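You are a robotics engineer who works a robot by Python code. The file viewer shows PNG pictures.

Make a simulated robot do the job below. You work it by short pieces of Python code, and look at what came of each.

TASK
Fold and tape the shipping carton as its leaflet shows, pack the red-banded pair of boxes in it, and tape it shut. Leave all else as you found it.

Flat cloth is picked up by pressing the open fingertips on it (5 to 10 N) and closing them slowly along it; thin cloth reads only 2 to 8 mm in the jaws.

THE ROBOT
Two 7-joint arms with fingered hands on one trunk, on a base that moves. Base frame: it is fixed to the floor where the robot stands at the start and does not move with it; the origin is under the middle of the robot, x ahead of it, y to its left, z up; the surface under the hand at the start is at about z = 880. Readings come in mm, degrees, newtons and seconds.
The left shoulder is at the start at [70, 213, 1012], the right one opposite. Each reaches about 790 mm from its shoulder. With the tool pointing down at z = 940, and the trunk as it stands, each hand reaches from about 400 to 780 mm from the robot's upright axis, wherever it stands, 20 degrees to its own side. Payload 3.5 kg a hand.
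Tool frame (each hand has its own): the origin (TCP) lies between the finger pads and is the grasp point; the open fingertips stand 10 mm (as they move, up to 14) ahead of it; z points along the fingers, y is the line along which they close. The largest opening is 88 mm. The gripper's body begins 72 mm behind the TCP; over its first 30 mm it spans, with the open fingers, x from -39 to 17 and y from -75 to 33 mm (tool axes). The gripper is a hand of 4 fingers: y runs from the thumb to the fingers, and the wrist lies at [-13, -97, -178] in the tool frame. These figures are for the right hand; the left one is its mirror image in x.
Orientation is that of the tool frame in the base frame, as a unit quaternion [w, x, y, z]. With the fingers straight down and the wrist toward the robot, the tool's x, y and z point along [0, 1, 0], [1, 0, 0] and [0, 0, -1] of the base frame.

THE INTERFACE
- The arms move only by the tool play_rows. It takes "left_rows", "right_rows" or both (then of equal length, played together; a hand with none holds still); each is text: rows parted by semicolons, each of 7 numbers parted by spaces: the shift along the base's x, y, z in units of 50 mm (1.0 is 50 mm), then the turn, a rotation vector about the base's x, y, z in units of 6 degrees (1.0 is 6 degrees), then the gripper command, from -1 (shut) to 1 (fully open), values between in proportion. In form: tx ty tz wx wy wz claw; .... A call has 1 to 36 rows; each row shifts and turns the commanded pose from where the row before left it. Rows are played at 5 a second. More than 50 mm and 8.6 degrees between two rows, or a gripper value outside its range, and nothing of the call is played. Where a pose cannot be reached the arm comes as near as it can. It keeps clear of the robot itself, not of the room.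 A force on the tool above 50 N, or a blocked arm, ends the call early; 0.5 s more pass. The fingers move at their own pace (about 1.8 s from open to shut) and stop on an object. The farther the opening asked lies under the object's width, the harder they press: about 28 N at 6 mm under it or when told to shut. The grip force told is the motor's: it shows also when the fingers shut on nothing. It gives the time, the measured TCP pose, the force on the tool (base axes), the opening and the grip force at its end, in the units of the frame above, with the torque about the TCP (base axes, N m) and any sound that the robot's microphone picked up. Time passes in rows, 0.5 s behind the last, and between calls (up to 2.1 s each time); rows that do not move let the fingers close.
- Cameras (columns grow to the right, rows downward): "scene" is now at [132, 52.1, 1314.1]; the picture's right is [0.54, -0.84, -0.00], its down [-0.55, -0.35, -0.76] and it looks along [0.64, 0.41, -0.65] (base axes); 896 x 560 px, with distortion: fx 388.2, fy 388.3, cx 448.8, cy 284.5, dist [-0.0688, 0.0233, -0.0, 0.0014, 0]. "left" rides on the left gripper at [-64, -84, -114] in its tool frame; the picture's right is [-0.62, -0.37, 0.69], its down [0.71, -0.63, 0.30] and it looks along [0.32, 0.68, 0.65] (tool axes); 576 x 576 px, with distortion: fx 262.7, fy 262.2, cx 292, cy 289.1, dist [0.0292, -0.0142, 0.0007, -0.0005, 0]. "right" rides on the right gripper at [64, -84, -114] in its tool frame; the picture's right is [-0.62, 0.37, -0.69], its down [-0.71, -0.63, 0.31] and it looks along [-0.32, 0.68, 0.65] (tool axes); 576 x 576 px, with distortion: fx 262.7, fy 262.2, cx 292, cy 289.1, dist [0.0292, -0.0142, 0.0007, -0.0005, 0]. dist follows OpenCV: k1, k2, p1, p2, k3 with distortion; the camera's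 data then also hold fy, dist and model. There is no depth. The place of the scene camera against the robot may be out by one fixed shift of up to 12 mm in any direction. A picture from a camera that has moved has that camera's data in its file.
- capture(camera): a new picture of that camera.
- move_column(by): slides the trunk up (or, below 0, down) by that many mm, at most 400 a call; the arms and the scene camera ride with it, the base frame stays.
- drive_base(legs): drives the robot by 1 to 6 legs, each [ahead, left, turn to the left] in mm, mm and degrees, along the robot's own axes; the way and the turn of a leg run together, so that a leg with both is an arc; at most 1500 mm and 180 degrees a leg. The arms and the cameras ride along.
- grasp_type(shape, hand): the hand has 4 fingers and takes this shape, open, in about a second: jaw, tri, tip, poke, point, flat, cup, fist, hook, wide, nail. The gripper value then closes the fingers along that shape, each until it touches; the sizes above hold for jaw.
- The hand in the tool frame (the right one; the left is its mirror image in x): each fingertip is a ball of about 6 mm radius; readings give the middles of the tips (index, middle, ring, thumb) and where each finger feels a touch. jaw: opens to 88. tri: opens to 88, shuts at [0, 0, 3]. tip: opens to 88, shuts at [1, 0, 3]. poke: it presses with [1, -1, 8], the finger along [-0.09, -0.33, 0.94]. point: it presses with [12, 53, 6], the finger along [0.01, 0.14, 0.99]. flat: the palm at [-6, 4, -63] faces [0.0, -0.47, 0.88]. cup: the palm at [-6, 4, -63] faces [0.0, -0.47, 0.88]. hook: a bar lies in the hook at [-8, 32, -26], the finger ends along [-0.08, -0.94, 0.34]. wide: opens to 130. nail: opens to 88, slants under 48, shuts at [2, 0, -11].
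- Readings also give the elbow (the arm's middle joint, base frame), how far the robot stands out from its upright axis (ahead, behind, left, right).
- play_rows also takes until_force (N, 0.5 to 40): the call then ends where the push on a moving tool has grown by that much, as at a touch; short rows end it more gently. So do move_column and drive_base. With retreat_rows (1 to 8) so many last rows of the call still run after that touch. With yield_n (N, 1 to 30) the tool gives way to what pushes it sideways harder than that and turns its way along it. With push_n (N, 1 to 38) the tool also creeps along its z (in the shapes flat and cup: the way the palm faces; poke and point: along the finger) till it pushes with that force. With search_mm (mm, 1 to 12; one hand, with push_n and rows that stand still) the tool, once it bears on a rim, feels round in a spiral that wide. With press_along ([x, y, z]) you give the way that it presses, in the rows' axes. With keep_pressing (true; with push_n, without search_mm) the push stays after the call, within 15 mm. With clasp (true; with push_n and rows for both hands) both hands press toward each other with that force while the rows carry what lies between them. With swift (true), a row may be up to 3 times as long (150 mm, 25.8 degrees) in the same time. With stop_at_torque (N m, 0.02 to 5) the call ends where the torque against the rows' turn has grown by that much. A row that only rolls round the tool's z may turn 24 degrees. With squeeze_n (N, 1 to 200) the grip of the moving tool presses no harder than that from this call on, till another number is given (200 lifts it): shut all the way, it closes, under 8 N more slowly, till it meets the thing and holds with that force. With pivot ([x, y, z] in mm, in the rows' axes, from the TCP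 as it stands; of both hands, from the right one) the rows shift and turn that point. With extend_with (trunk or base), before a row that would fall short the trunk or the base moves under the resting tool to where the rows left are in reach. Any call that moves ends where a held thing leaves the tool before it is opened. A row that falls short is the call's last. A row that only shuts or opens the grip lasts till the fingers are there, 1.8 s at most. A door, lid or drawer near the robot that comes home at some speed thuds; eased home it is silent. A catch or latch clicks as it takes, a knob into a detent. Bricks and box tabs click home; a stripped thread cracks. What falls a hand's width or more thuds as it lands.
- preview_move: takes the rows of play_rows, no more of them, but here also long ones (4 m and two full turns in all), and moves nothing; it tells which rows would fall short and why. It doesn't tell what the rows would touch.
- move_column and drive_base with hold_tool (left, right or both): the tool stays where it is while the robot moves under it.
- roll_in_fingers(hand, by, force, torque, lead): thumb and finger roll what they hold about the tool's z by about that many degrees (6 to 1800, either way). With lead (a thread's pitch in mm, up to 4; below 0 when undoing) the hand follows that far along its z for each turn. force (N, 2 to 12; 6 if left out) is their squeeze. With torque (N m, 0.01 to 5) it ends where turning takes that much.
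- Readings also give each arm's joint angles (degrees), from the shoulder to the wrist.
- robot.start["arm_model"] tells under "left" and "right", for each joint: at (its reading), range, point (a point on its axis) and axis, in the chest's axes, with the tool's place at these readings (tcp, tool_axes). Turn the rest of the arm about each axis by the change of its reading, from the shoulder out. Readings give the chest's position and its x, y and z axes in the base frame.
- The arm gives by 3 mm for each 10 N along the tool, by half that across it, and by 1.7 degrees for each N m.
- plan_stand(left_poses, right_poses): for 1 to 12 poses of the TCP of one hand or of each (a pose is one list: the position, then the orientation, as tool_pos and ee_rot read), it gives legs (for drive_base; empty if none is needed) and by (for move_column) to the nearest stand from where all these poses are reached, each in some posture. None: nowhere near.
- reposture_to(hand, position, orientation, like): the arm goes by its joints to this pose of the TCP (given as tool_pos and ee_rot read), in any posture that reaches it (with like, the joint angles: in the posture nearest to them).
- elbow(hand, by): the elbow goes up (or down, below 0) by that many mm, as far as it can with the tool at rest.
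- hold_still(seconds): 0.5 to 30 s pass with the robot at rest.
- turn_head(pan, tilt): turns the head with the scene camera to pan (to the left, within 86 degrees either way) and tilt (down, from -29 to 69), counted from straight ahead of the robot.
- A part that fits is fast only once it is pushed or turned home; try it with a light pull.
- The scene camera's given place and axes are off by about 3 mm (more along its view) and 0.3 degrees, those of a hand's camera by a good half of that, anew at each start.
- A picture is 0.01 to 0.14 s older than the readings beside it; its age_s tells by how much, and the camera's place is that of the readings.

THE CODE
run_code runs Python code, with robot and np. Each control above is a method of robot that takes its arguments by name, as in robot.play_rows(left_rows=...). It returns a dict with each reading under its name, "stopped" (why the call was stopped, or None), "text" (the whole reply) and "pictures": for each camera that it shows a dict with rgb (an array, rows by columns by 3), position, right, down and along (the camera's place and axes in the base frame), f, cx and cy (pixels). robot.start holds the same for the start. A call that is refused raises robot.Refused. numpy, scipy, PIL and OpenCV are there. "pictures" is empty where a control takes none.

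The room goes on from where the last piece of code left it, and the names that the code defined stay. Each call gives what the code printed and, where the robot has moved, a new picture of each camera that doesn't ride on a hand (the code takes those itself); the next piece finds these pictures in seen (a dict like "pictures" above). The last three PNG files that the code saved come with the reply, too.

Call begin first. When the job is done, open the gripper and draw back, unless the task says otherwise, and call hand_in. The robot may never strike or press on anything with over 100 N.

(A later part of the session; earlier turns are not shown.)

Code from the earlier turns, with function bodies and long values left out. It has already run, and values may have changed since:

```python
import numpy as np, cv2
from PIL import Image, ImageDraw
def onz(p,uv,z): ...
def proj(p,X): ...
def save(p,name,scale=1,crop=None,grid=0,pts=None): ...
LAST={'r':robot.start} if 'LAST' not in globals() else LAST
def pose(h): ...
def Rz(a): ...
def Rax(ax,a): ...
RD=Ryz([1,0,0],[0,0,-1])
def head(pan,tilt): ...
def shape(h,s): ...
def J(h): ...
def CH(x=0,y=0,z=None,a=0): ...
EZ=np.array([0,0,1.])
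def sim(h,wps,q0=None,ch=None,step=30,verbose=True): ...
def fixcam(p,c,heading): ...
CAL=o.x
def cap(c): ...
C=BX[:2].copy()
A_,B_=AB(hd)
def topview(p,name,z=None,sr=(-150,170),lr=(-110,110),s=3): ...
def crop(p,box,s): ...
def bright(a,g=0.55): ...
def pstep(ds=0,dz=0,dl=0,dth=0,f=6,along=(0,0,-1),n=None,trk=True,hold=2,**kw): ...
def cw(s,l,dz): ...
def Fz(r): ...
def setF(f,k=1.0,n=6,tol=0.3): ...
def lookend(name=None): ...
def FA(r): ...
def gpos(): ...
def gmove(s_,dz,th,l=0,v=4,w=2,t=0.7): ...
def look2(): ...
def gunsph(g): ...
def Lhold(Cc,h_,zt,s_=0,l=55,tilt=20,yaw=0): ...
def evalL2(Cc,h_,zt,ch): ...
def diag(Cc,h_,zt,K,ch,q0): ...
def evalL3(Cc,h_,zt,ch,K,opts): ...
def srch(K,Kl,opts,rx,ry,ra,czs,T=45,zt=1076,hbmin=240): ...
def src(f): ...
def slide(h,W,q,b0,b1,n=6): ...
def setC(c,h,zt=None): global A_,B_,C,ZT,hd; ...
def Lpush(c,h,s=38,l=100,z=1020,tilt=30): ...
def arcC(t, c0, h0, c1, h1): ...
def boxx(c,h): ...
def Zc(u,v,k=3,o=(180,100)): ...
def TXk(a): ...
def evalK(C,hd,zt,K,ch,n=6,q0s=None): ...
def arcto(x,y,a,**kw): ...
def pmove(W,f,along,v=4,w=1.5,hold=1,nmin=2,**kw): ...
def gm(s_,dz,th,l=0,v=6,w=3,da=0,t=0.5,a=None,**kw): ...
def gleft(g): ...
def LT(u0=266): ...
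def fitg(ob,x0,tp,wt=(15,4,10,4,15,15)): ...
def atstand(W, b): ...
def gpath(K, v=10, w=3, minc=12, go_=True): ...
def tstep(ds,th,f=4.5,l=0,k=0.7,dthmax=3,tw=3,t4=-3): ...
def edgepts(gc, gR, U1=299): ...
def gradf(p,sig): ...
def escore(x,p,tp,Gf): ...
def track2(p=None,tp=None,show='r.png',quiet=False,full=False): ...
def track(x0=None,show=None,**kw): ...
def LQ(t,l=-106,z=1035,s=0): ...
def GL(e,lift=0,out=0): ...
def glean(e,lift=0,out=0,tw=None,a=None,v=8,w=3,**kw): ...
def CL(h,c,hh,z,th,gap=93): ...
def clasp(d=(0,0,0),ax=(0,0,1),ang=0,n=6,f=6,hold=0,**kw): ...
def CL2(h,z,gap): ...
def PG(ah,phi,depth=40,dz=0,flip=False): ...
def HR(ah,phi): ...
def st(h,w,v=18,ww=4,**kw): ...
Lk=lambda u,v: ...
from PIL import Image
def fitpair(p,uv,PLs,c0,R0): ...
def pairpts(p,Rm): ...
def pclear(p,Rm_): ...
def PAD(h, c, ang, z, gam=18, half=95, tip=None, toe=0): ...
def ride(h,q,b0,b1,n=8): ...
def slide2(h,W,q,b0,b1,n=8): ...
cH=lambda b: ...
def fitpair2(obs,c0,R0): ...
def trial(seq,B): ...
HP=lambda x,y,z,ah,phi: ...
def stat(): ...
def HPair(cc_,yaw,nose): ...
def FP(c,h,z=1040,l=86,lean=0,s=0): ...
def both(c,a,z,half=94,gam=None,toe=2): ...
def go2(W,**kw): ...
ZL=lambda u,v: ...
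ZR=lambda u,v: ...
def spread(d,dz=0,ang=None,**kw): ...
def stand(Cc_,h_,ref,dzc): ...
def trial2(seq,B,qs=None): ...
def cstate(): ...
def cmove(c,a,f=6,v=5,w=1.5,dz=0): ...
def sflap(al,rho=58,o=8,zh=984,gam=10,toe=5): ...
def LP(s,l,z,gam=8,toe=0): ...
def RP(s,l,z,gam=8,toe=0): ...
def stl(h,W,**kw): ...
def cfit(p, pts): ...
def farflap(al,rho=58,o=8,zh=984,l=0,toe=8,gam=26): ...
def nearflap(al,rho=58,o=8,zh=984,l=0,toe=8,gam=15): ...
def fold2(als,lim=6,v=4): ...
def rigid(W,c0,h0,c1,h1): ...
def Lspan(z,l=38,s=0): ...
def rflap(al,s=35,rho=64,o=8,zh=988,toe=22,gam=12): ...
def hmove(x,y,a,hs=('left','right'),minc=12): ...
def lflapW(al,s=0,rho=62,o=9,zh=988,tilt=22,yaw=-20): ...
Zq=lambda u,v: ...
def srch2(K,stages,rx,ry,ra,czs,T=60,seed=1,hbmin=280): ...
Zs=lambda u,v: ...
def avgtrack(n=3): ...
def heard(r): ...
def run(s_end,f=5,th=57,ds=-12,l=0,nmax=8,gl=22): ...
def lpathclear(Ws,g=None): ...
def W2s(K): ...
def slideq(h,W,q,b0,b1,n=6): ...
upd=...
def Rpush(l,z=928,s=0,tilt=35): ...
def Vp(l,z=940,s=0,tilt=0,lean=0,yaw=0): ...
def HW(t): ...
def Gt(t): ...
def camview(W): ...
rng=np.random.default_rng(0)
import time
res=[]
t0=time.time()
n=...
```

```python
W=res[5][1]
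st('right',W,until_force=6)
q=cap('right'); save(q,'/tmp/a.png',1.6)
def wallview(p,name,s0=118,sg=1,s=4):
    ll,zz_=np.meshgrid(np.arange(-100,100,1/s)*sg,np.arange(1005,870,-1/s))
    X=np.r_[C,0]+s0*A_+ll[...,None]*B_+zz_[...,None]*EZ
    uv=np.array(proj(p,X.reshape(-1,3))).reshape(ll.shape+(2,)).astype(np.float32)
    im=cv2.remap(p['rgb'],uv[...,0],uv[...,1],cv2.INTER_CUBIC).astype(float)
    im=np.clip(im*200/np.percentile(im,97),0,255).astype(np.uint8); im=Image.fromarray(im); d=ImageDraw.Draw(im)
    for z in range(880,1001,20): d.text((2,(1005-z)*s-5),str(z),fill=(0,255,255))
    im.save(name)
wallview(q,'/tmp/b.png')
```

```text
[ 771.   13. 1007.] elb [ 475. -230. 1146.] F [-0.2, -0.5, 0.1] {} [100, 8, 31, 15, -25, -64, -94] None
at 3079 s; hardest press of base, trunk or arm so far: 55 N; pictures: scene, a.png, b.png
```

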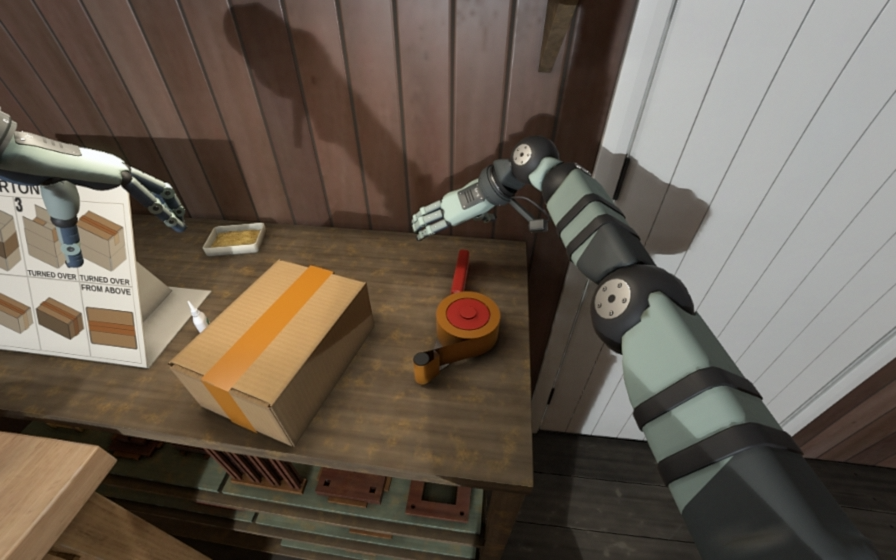

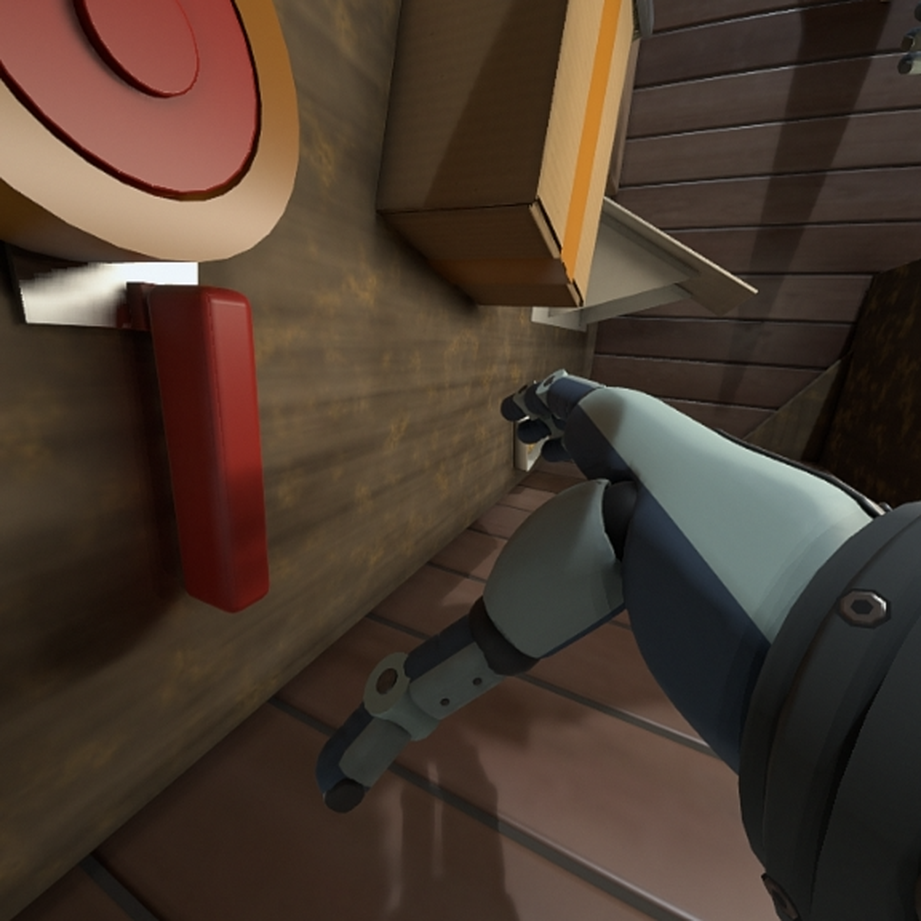

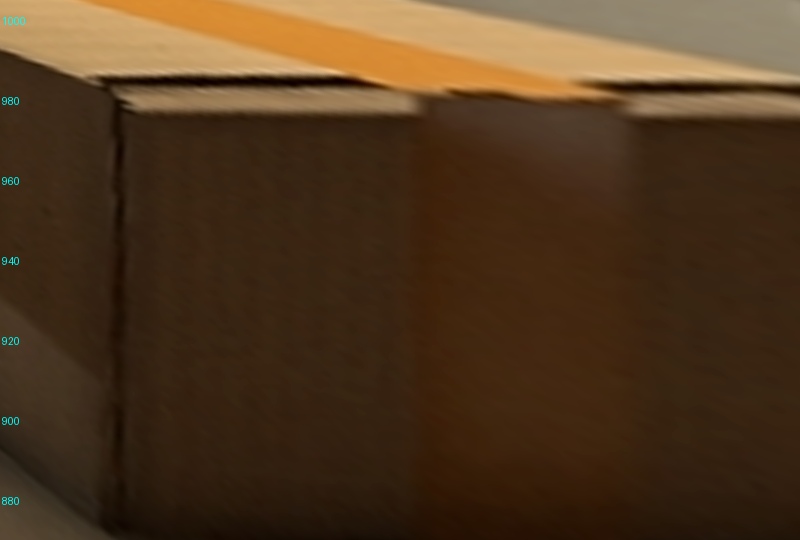

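```python
st('right',(np.array([720,-60,1040.]),Rz(45)@RD))
shape('right','jaw')
st('right',(np.array([590,-200,1050.]),Rz(25)@RD))
save(robot.start['pictures']['scene'],'/tmp/a.png',1.5)
print(robot.start['left_tool_pos'],robot.start['right_tool_pos'],robot.start['chest position'])
for B in [(-120,-100,10),(-150,0,10)]:
    hmove(*B,hs=())
print(pose('left')[0],J('left'))
```

```text
[ 717.  -61. 1040.] elb [ 409. -275. 1314.] F [-0.2, -0.7, 0.3] {} [138, 9, 10, 73, -2, -31, -24] None
  [ 588. -200. 1053.] elb [ 332. -446. 1349.] F [-0.4, 0.1, -0.8] {} [167, 37, 22, 121, 40, -9, -24] None
[330.0, 454.9, 1046.1] [561.5, 4.2, 1071.9] [2.7, 2.3, 1012.6]
 ride left {}
 ride right {}
 ride left {}
 ride right {}
[ 429.6  296.9 1178.1] [158.8  31.2  16.1  76.7   9.3 -66.2 -67.7]
at 3088 s; hardest press of base, trunk or arm so far: 55 N; pictures: scene, a.png
```

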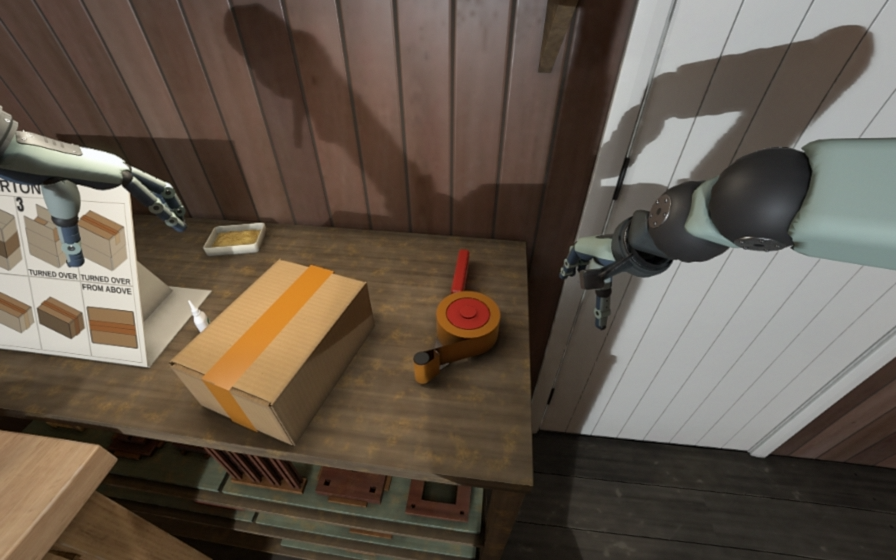

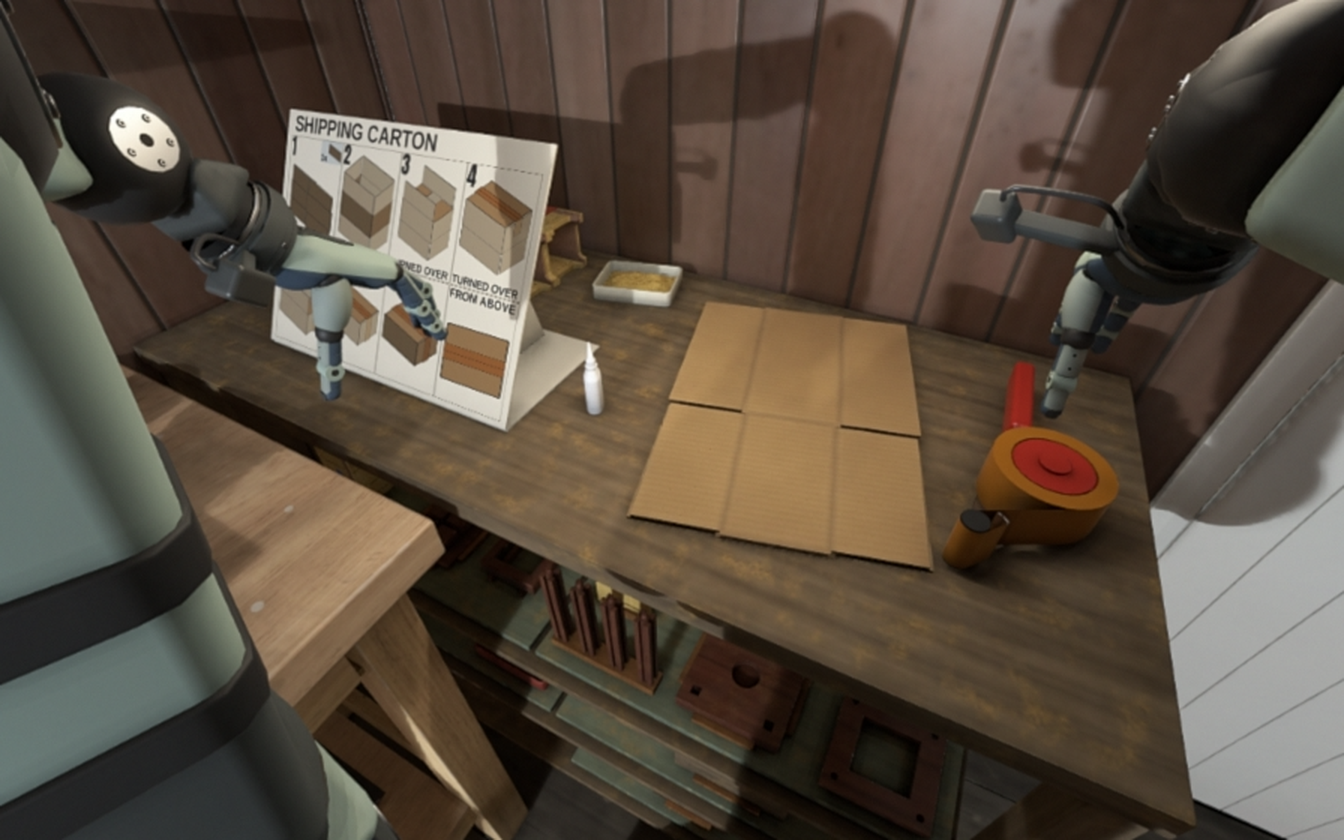

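```python
arcto(-70,-90,10)
head(18,38)
p=cap('scene'); p0_=robot.start['pictures']['scene']
try: p0c=fixcam(p0_,CAL,0)
except Exception as e: p0c=p0_; print(e)
pts={'bottle':((595,410),883),'tip':((588,343),975),'leaf':((505,430),880),'leafb':((598,346),880),'tray':((670,294),905),'tray2':((593,285),905),'knob':((1056,462),939),'rol':((975,520),935),'end':((1023,366),925)}
im=Image.fromarray(p['rgb']).resize((1434,896),Image.BICUBIC); d=ImageDraw.Draw(im)
for k,(uv,z) in pts.items():
    X=onz(p0c,np.array(uv)/1.5,z); u=np.ravel(proj(p,X))[:2]*1.6; print(k,np.round(X))
    d.ellipse([u[0]-4,u[1]-4,u[0]+4,u[1]+4],outline=(0,255,0),width=2)
im.save('/tmp/a.png')
```

```text
base [-70.8, -89.2, 10.3] None
bottle [517. 407. 883.]
tip [514. 403. 975.]
leaf [439. 471. 880.]
leafb [628. 491. 880.]
tray [761. 464. 905.]
tray2 [723. 574. 905.]
knob [632. -35. 939.]
rol [525.  14. 935.]
end [808.  12. 925.]
at 3094 s; hardest press of base, trunk or arm so far: 55 N; pictures: scene, a.png
```

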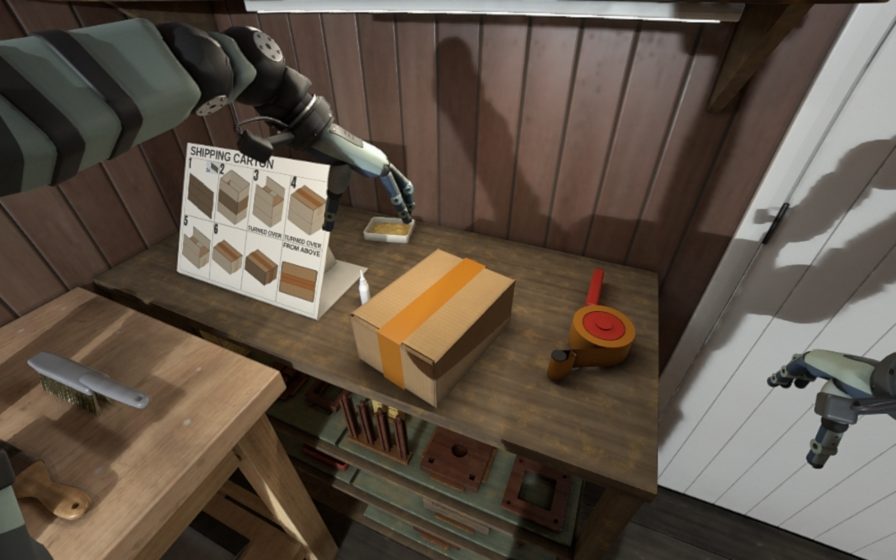

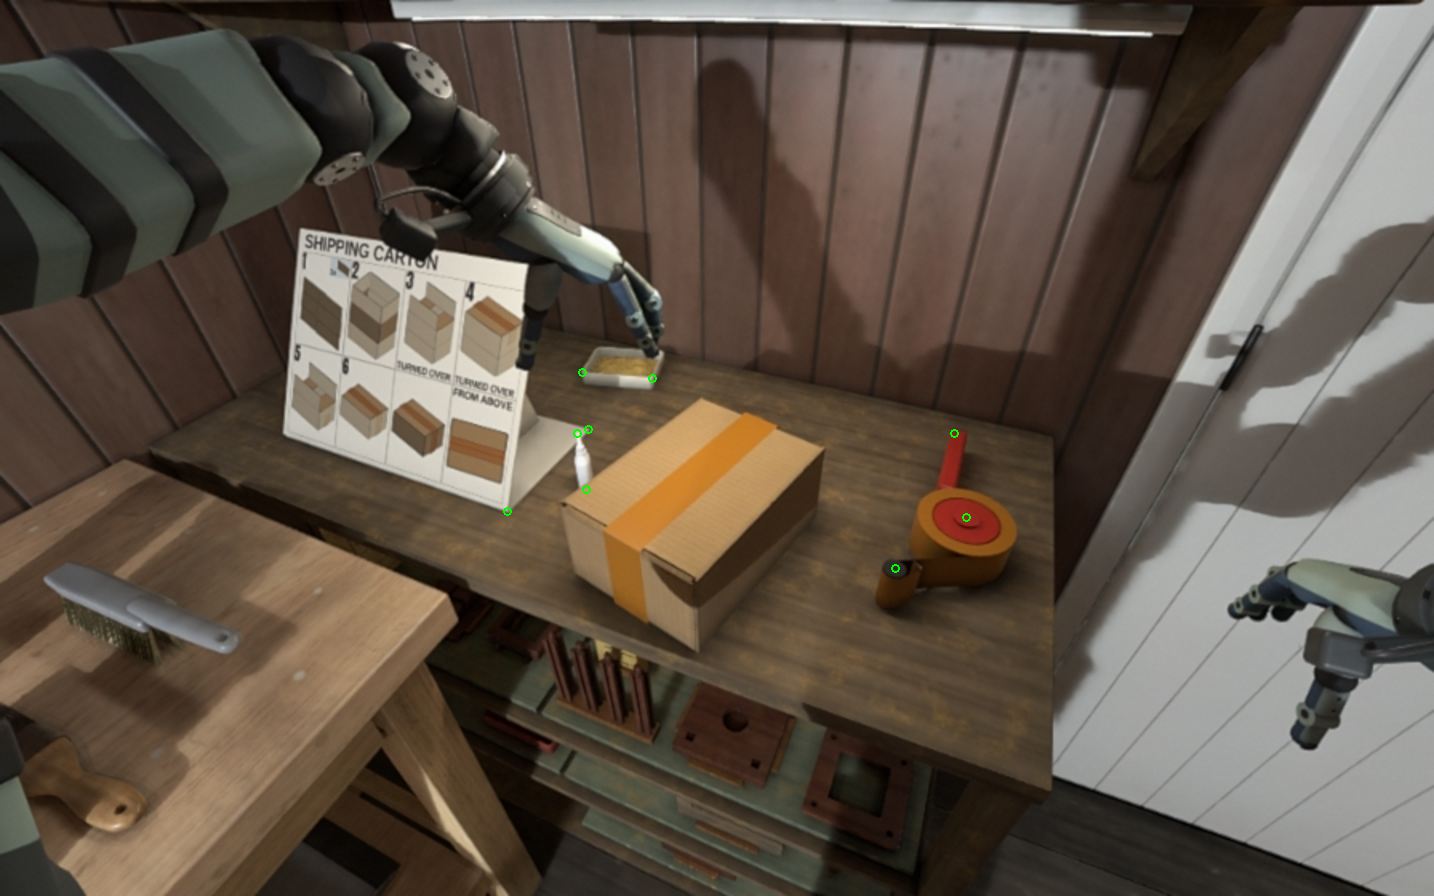

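```python
r=upd(robot.hold_still(seconds=10)); print([l for l in r['text'].split('\n') if any(k in l for k in ('sound','heard','width','force'))])
p=cap('scene')
save(p,'/tmp/a.png',5,crop=(165,135,385,325))
save(p,'/tmp/b.png',5,crop=(335,235,535,415))
topview(p,'/tmp/c.png');
```

```text
['left_contact_force: [1.1, -0.8, -0.1]', 'left_mean force: [0.12, 0.0, 0.03]', 'left_width: 87.0', 'left_grasp_force: 0.1', 'right_contact_force: [-0.4, 0.7, 0.5]', 'right_mean force: [0.0, 0.06, 0.03]', 'right_width: 81.3', 'right_grasp_force: 0.1']
at 3106 s; hardest press of base, trunk or arm so far: 55 N; pictures: scene, a.png, b.png, c.png
```

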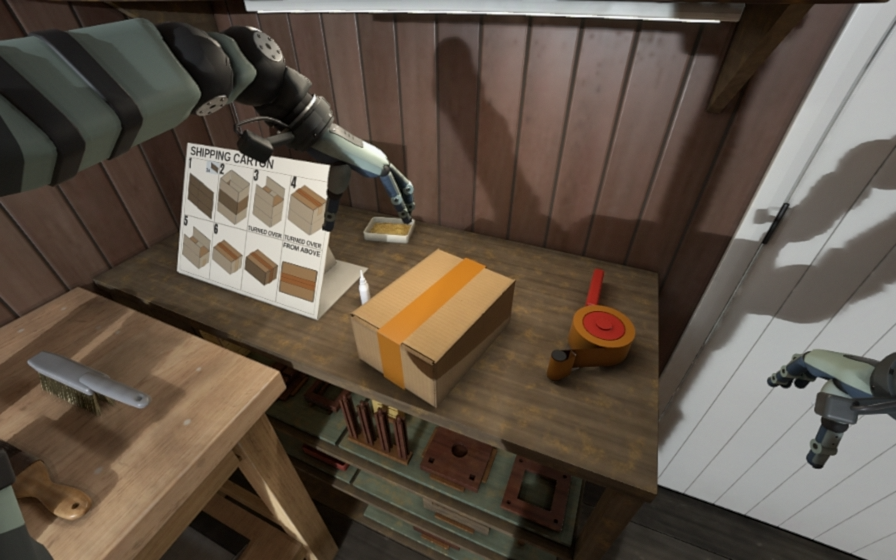

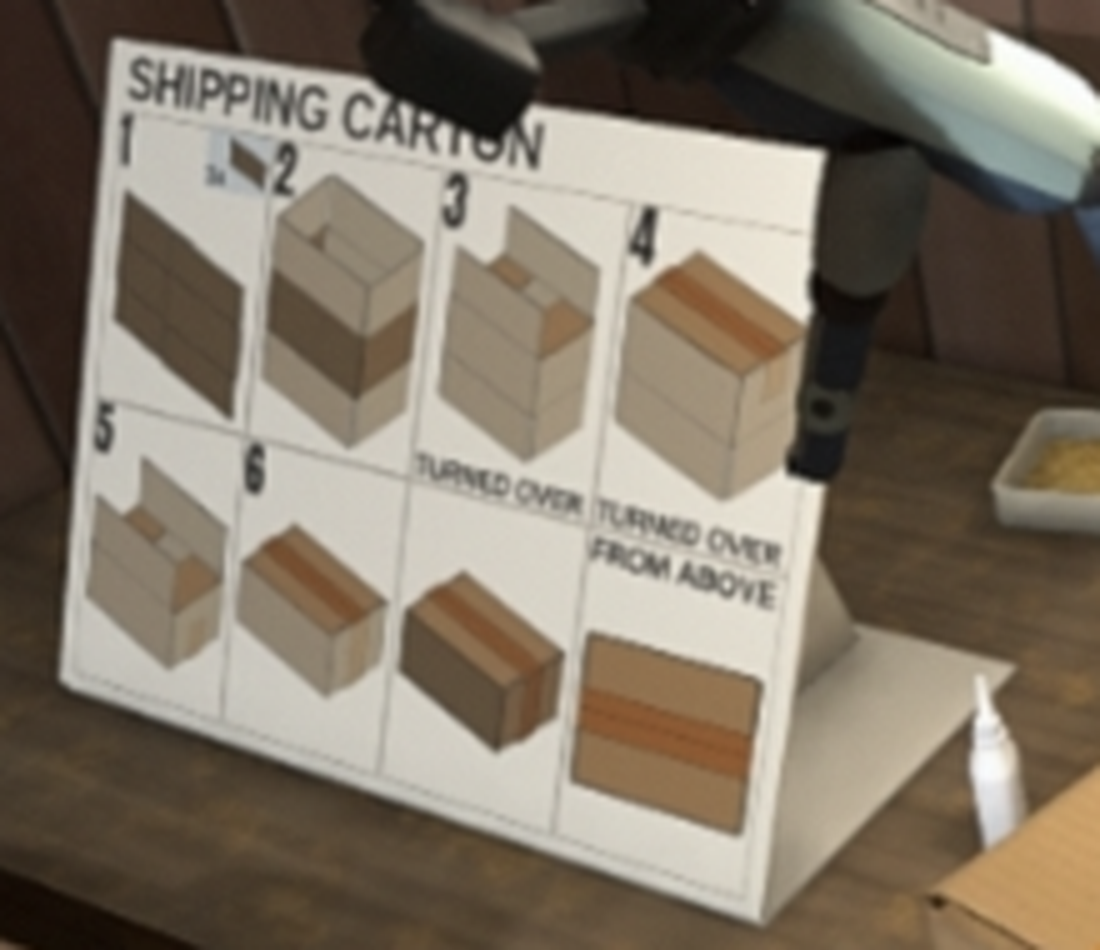

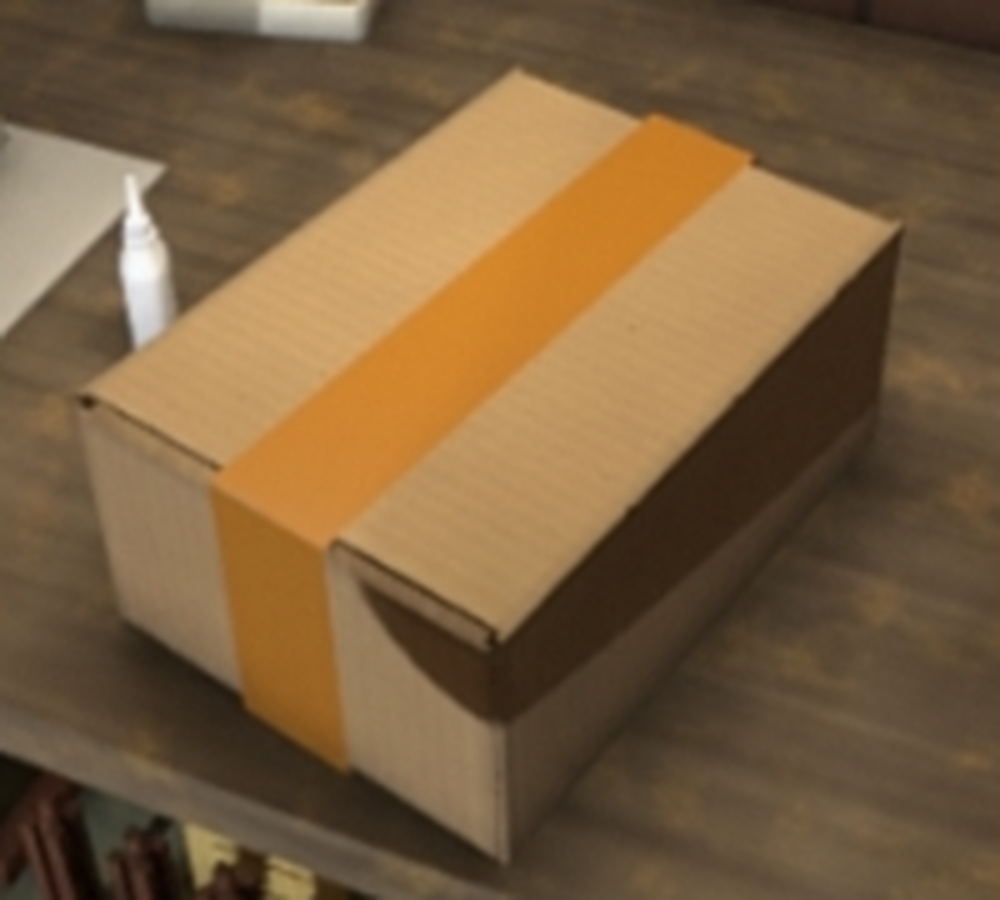

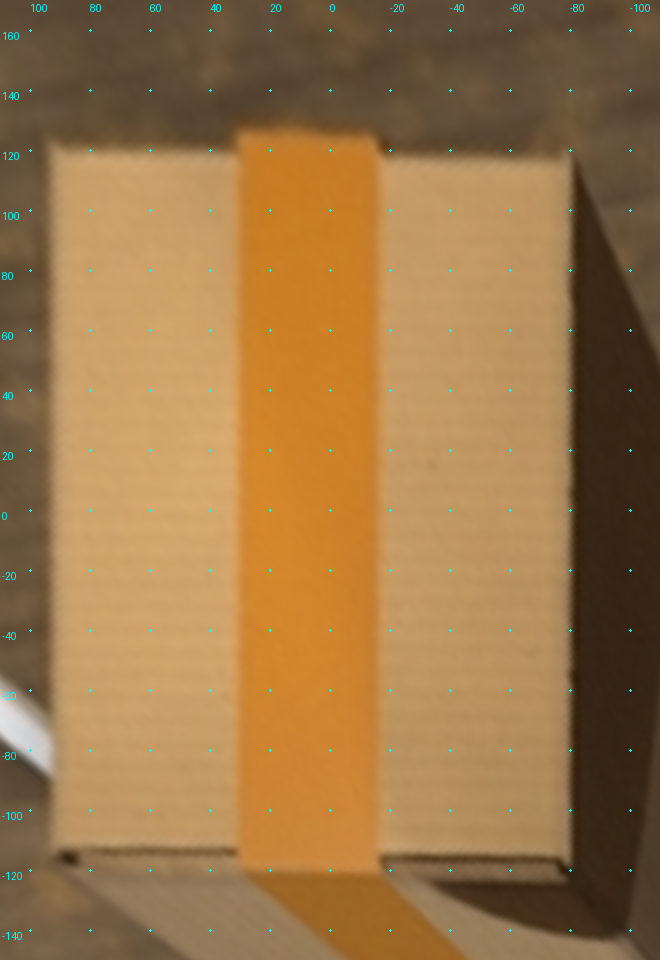

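Request:
hand_in()

```text
Handed in.
```

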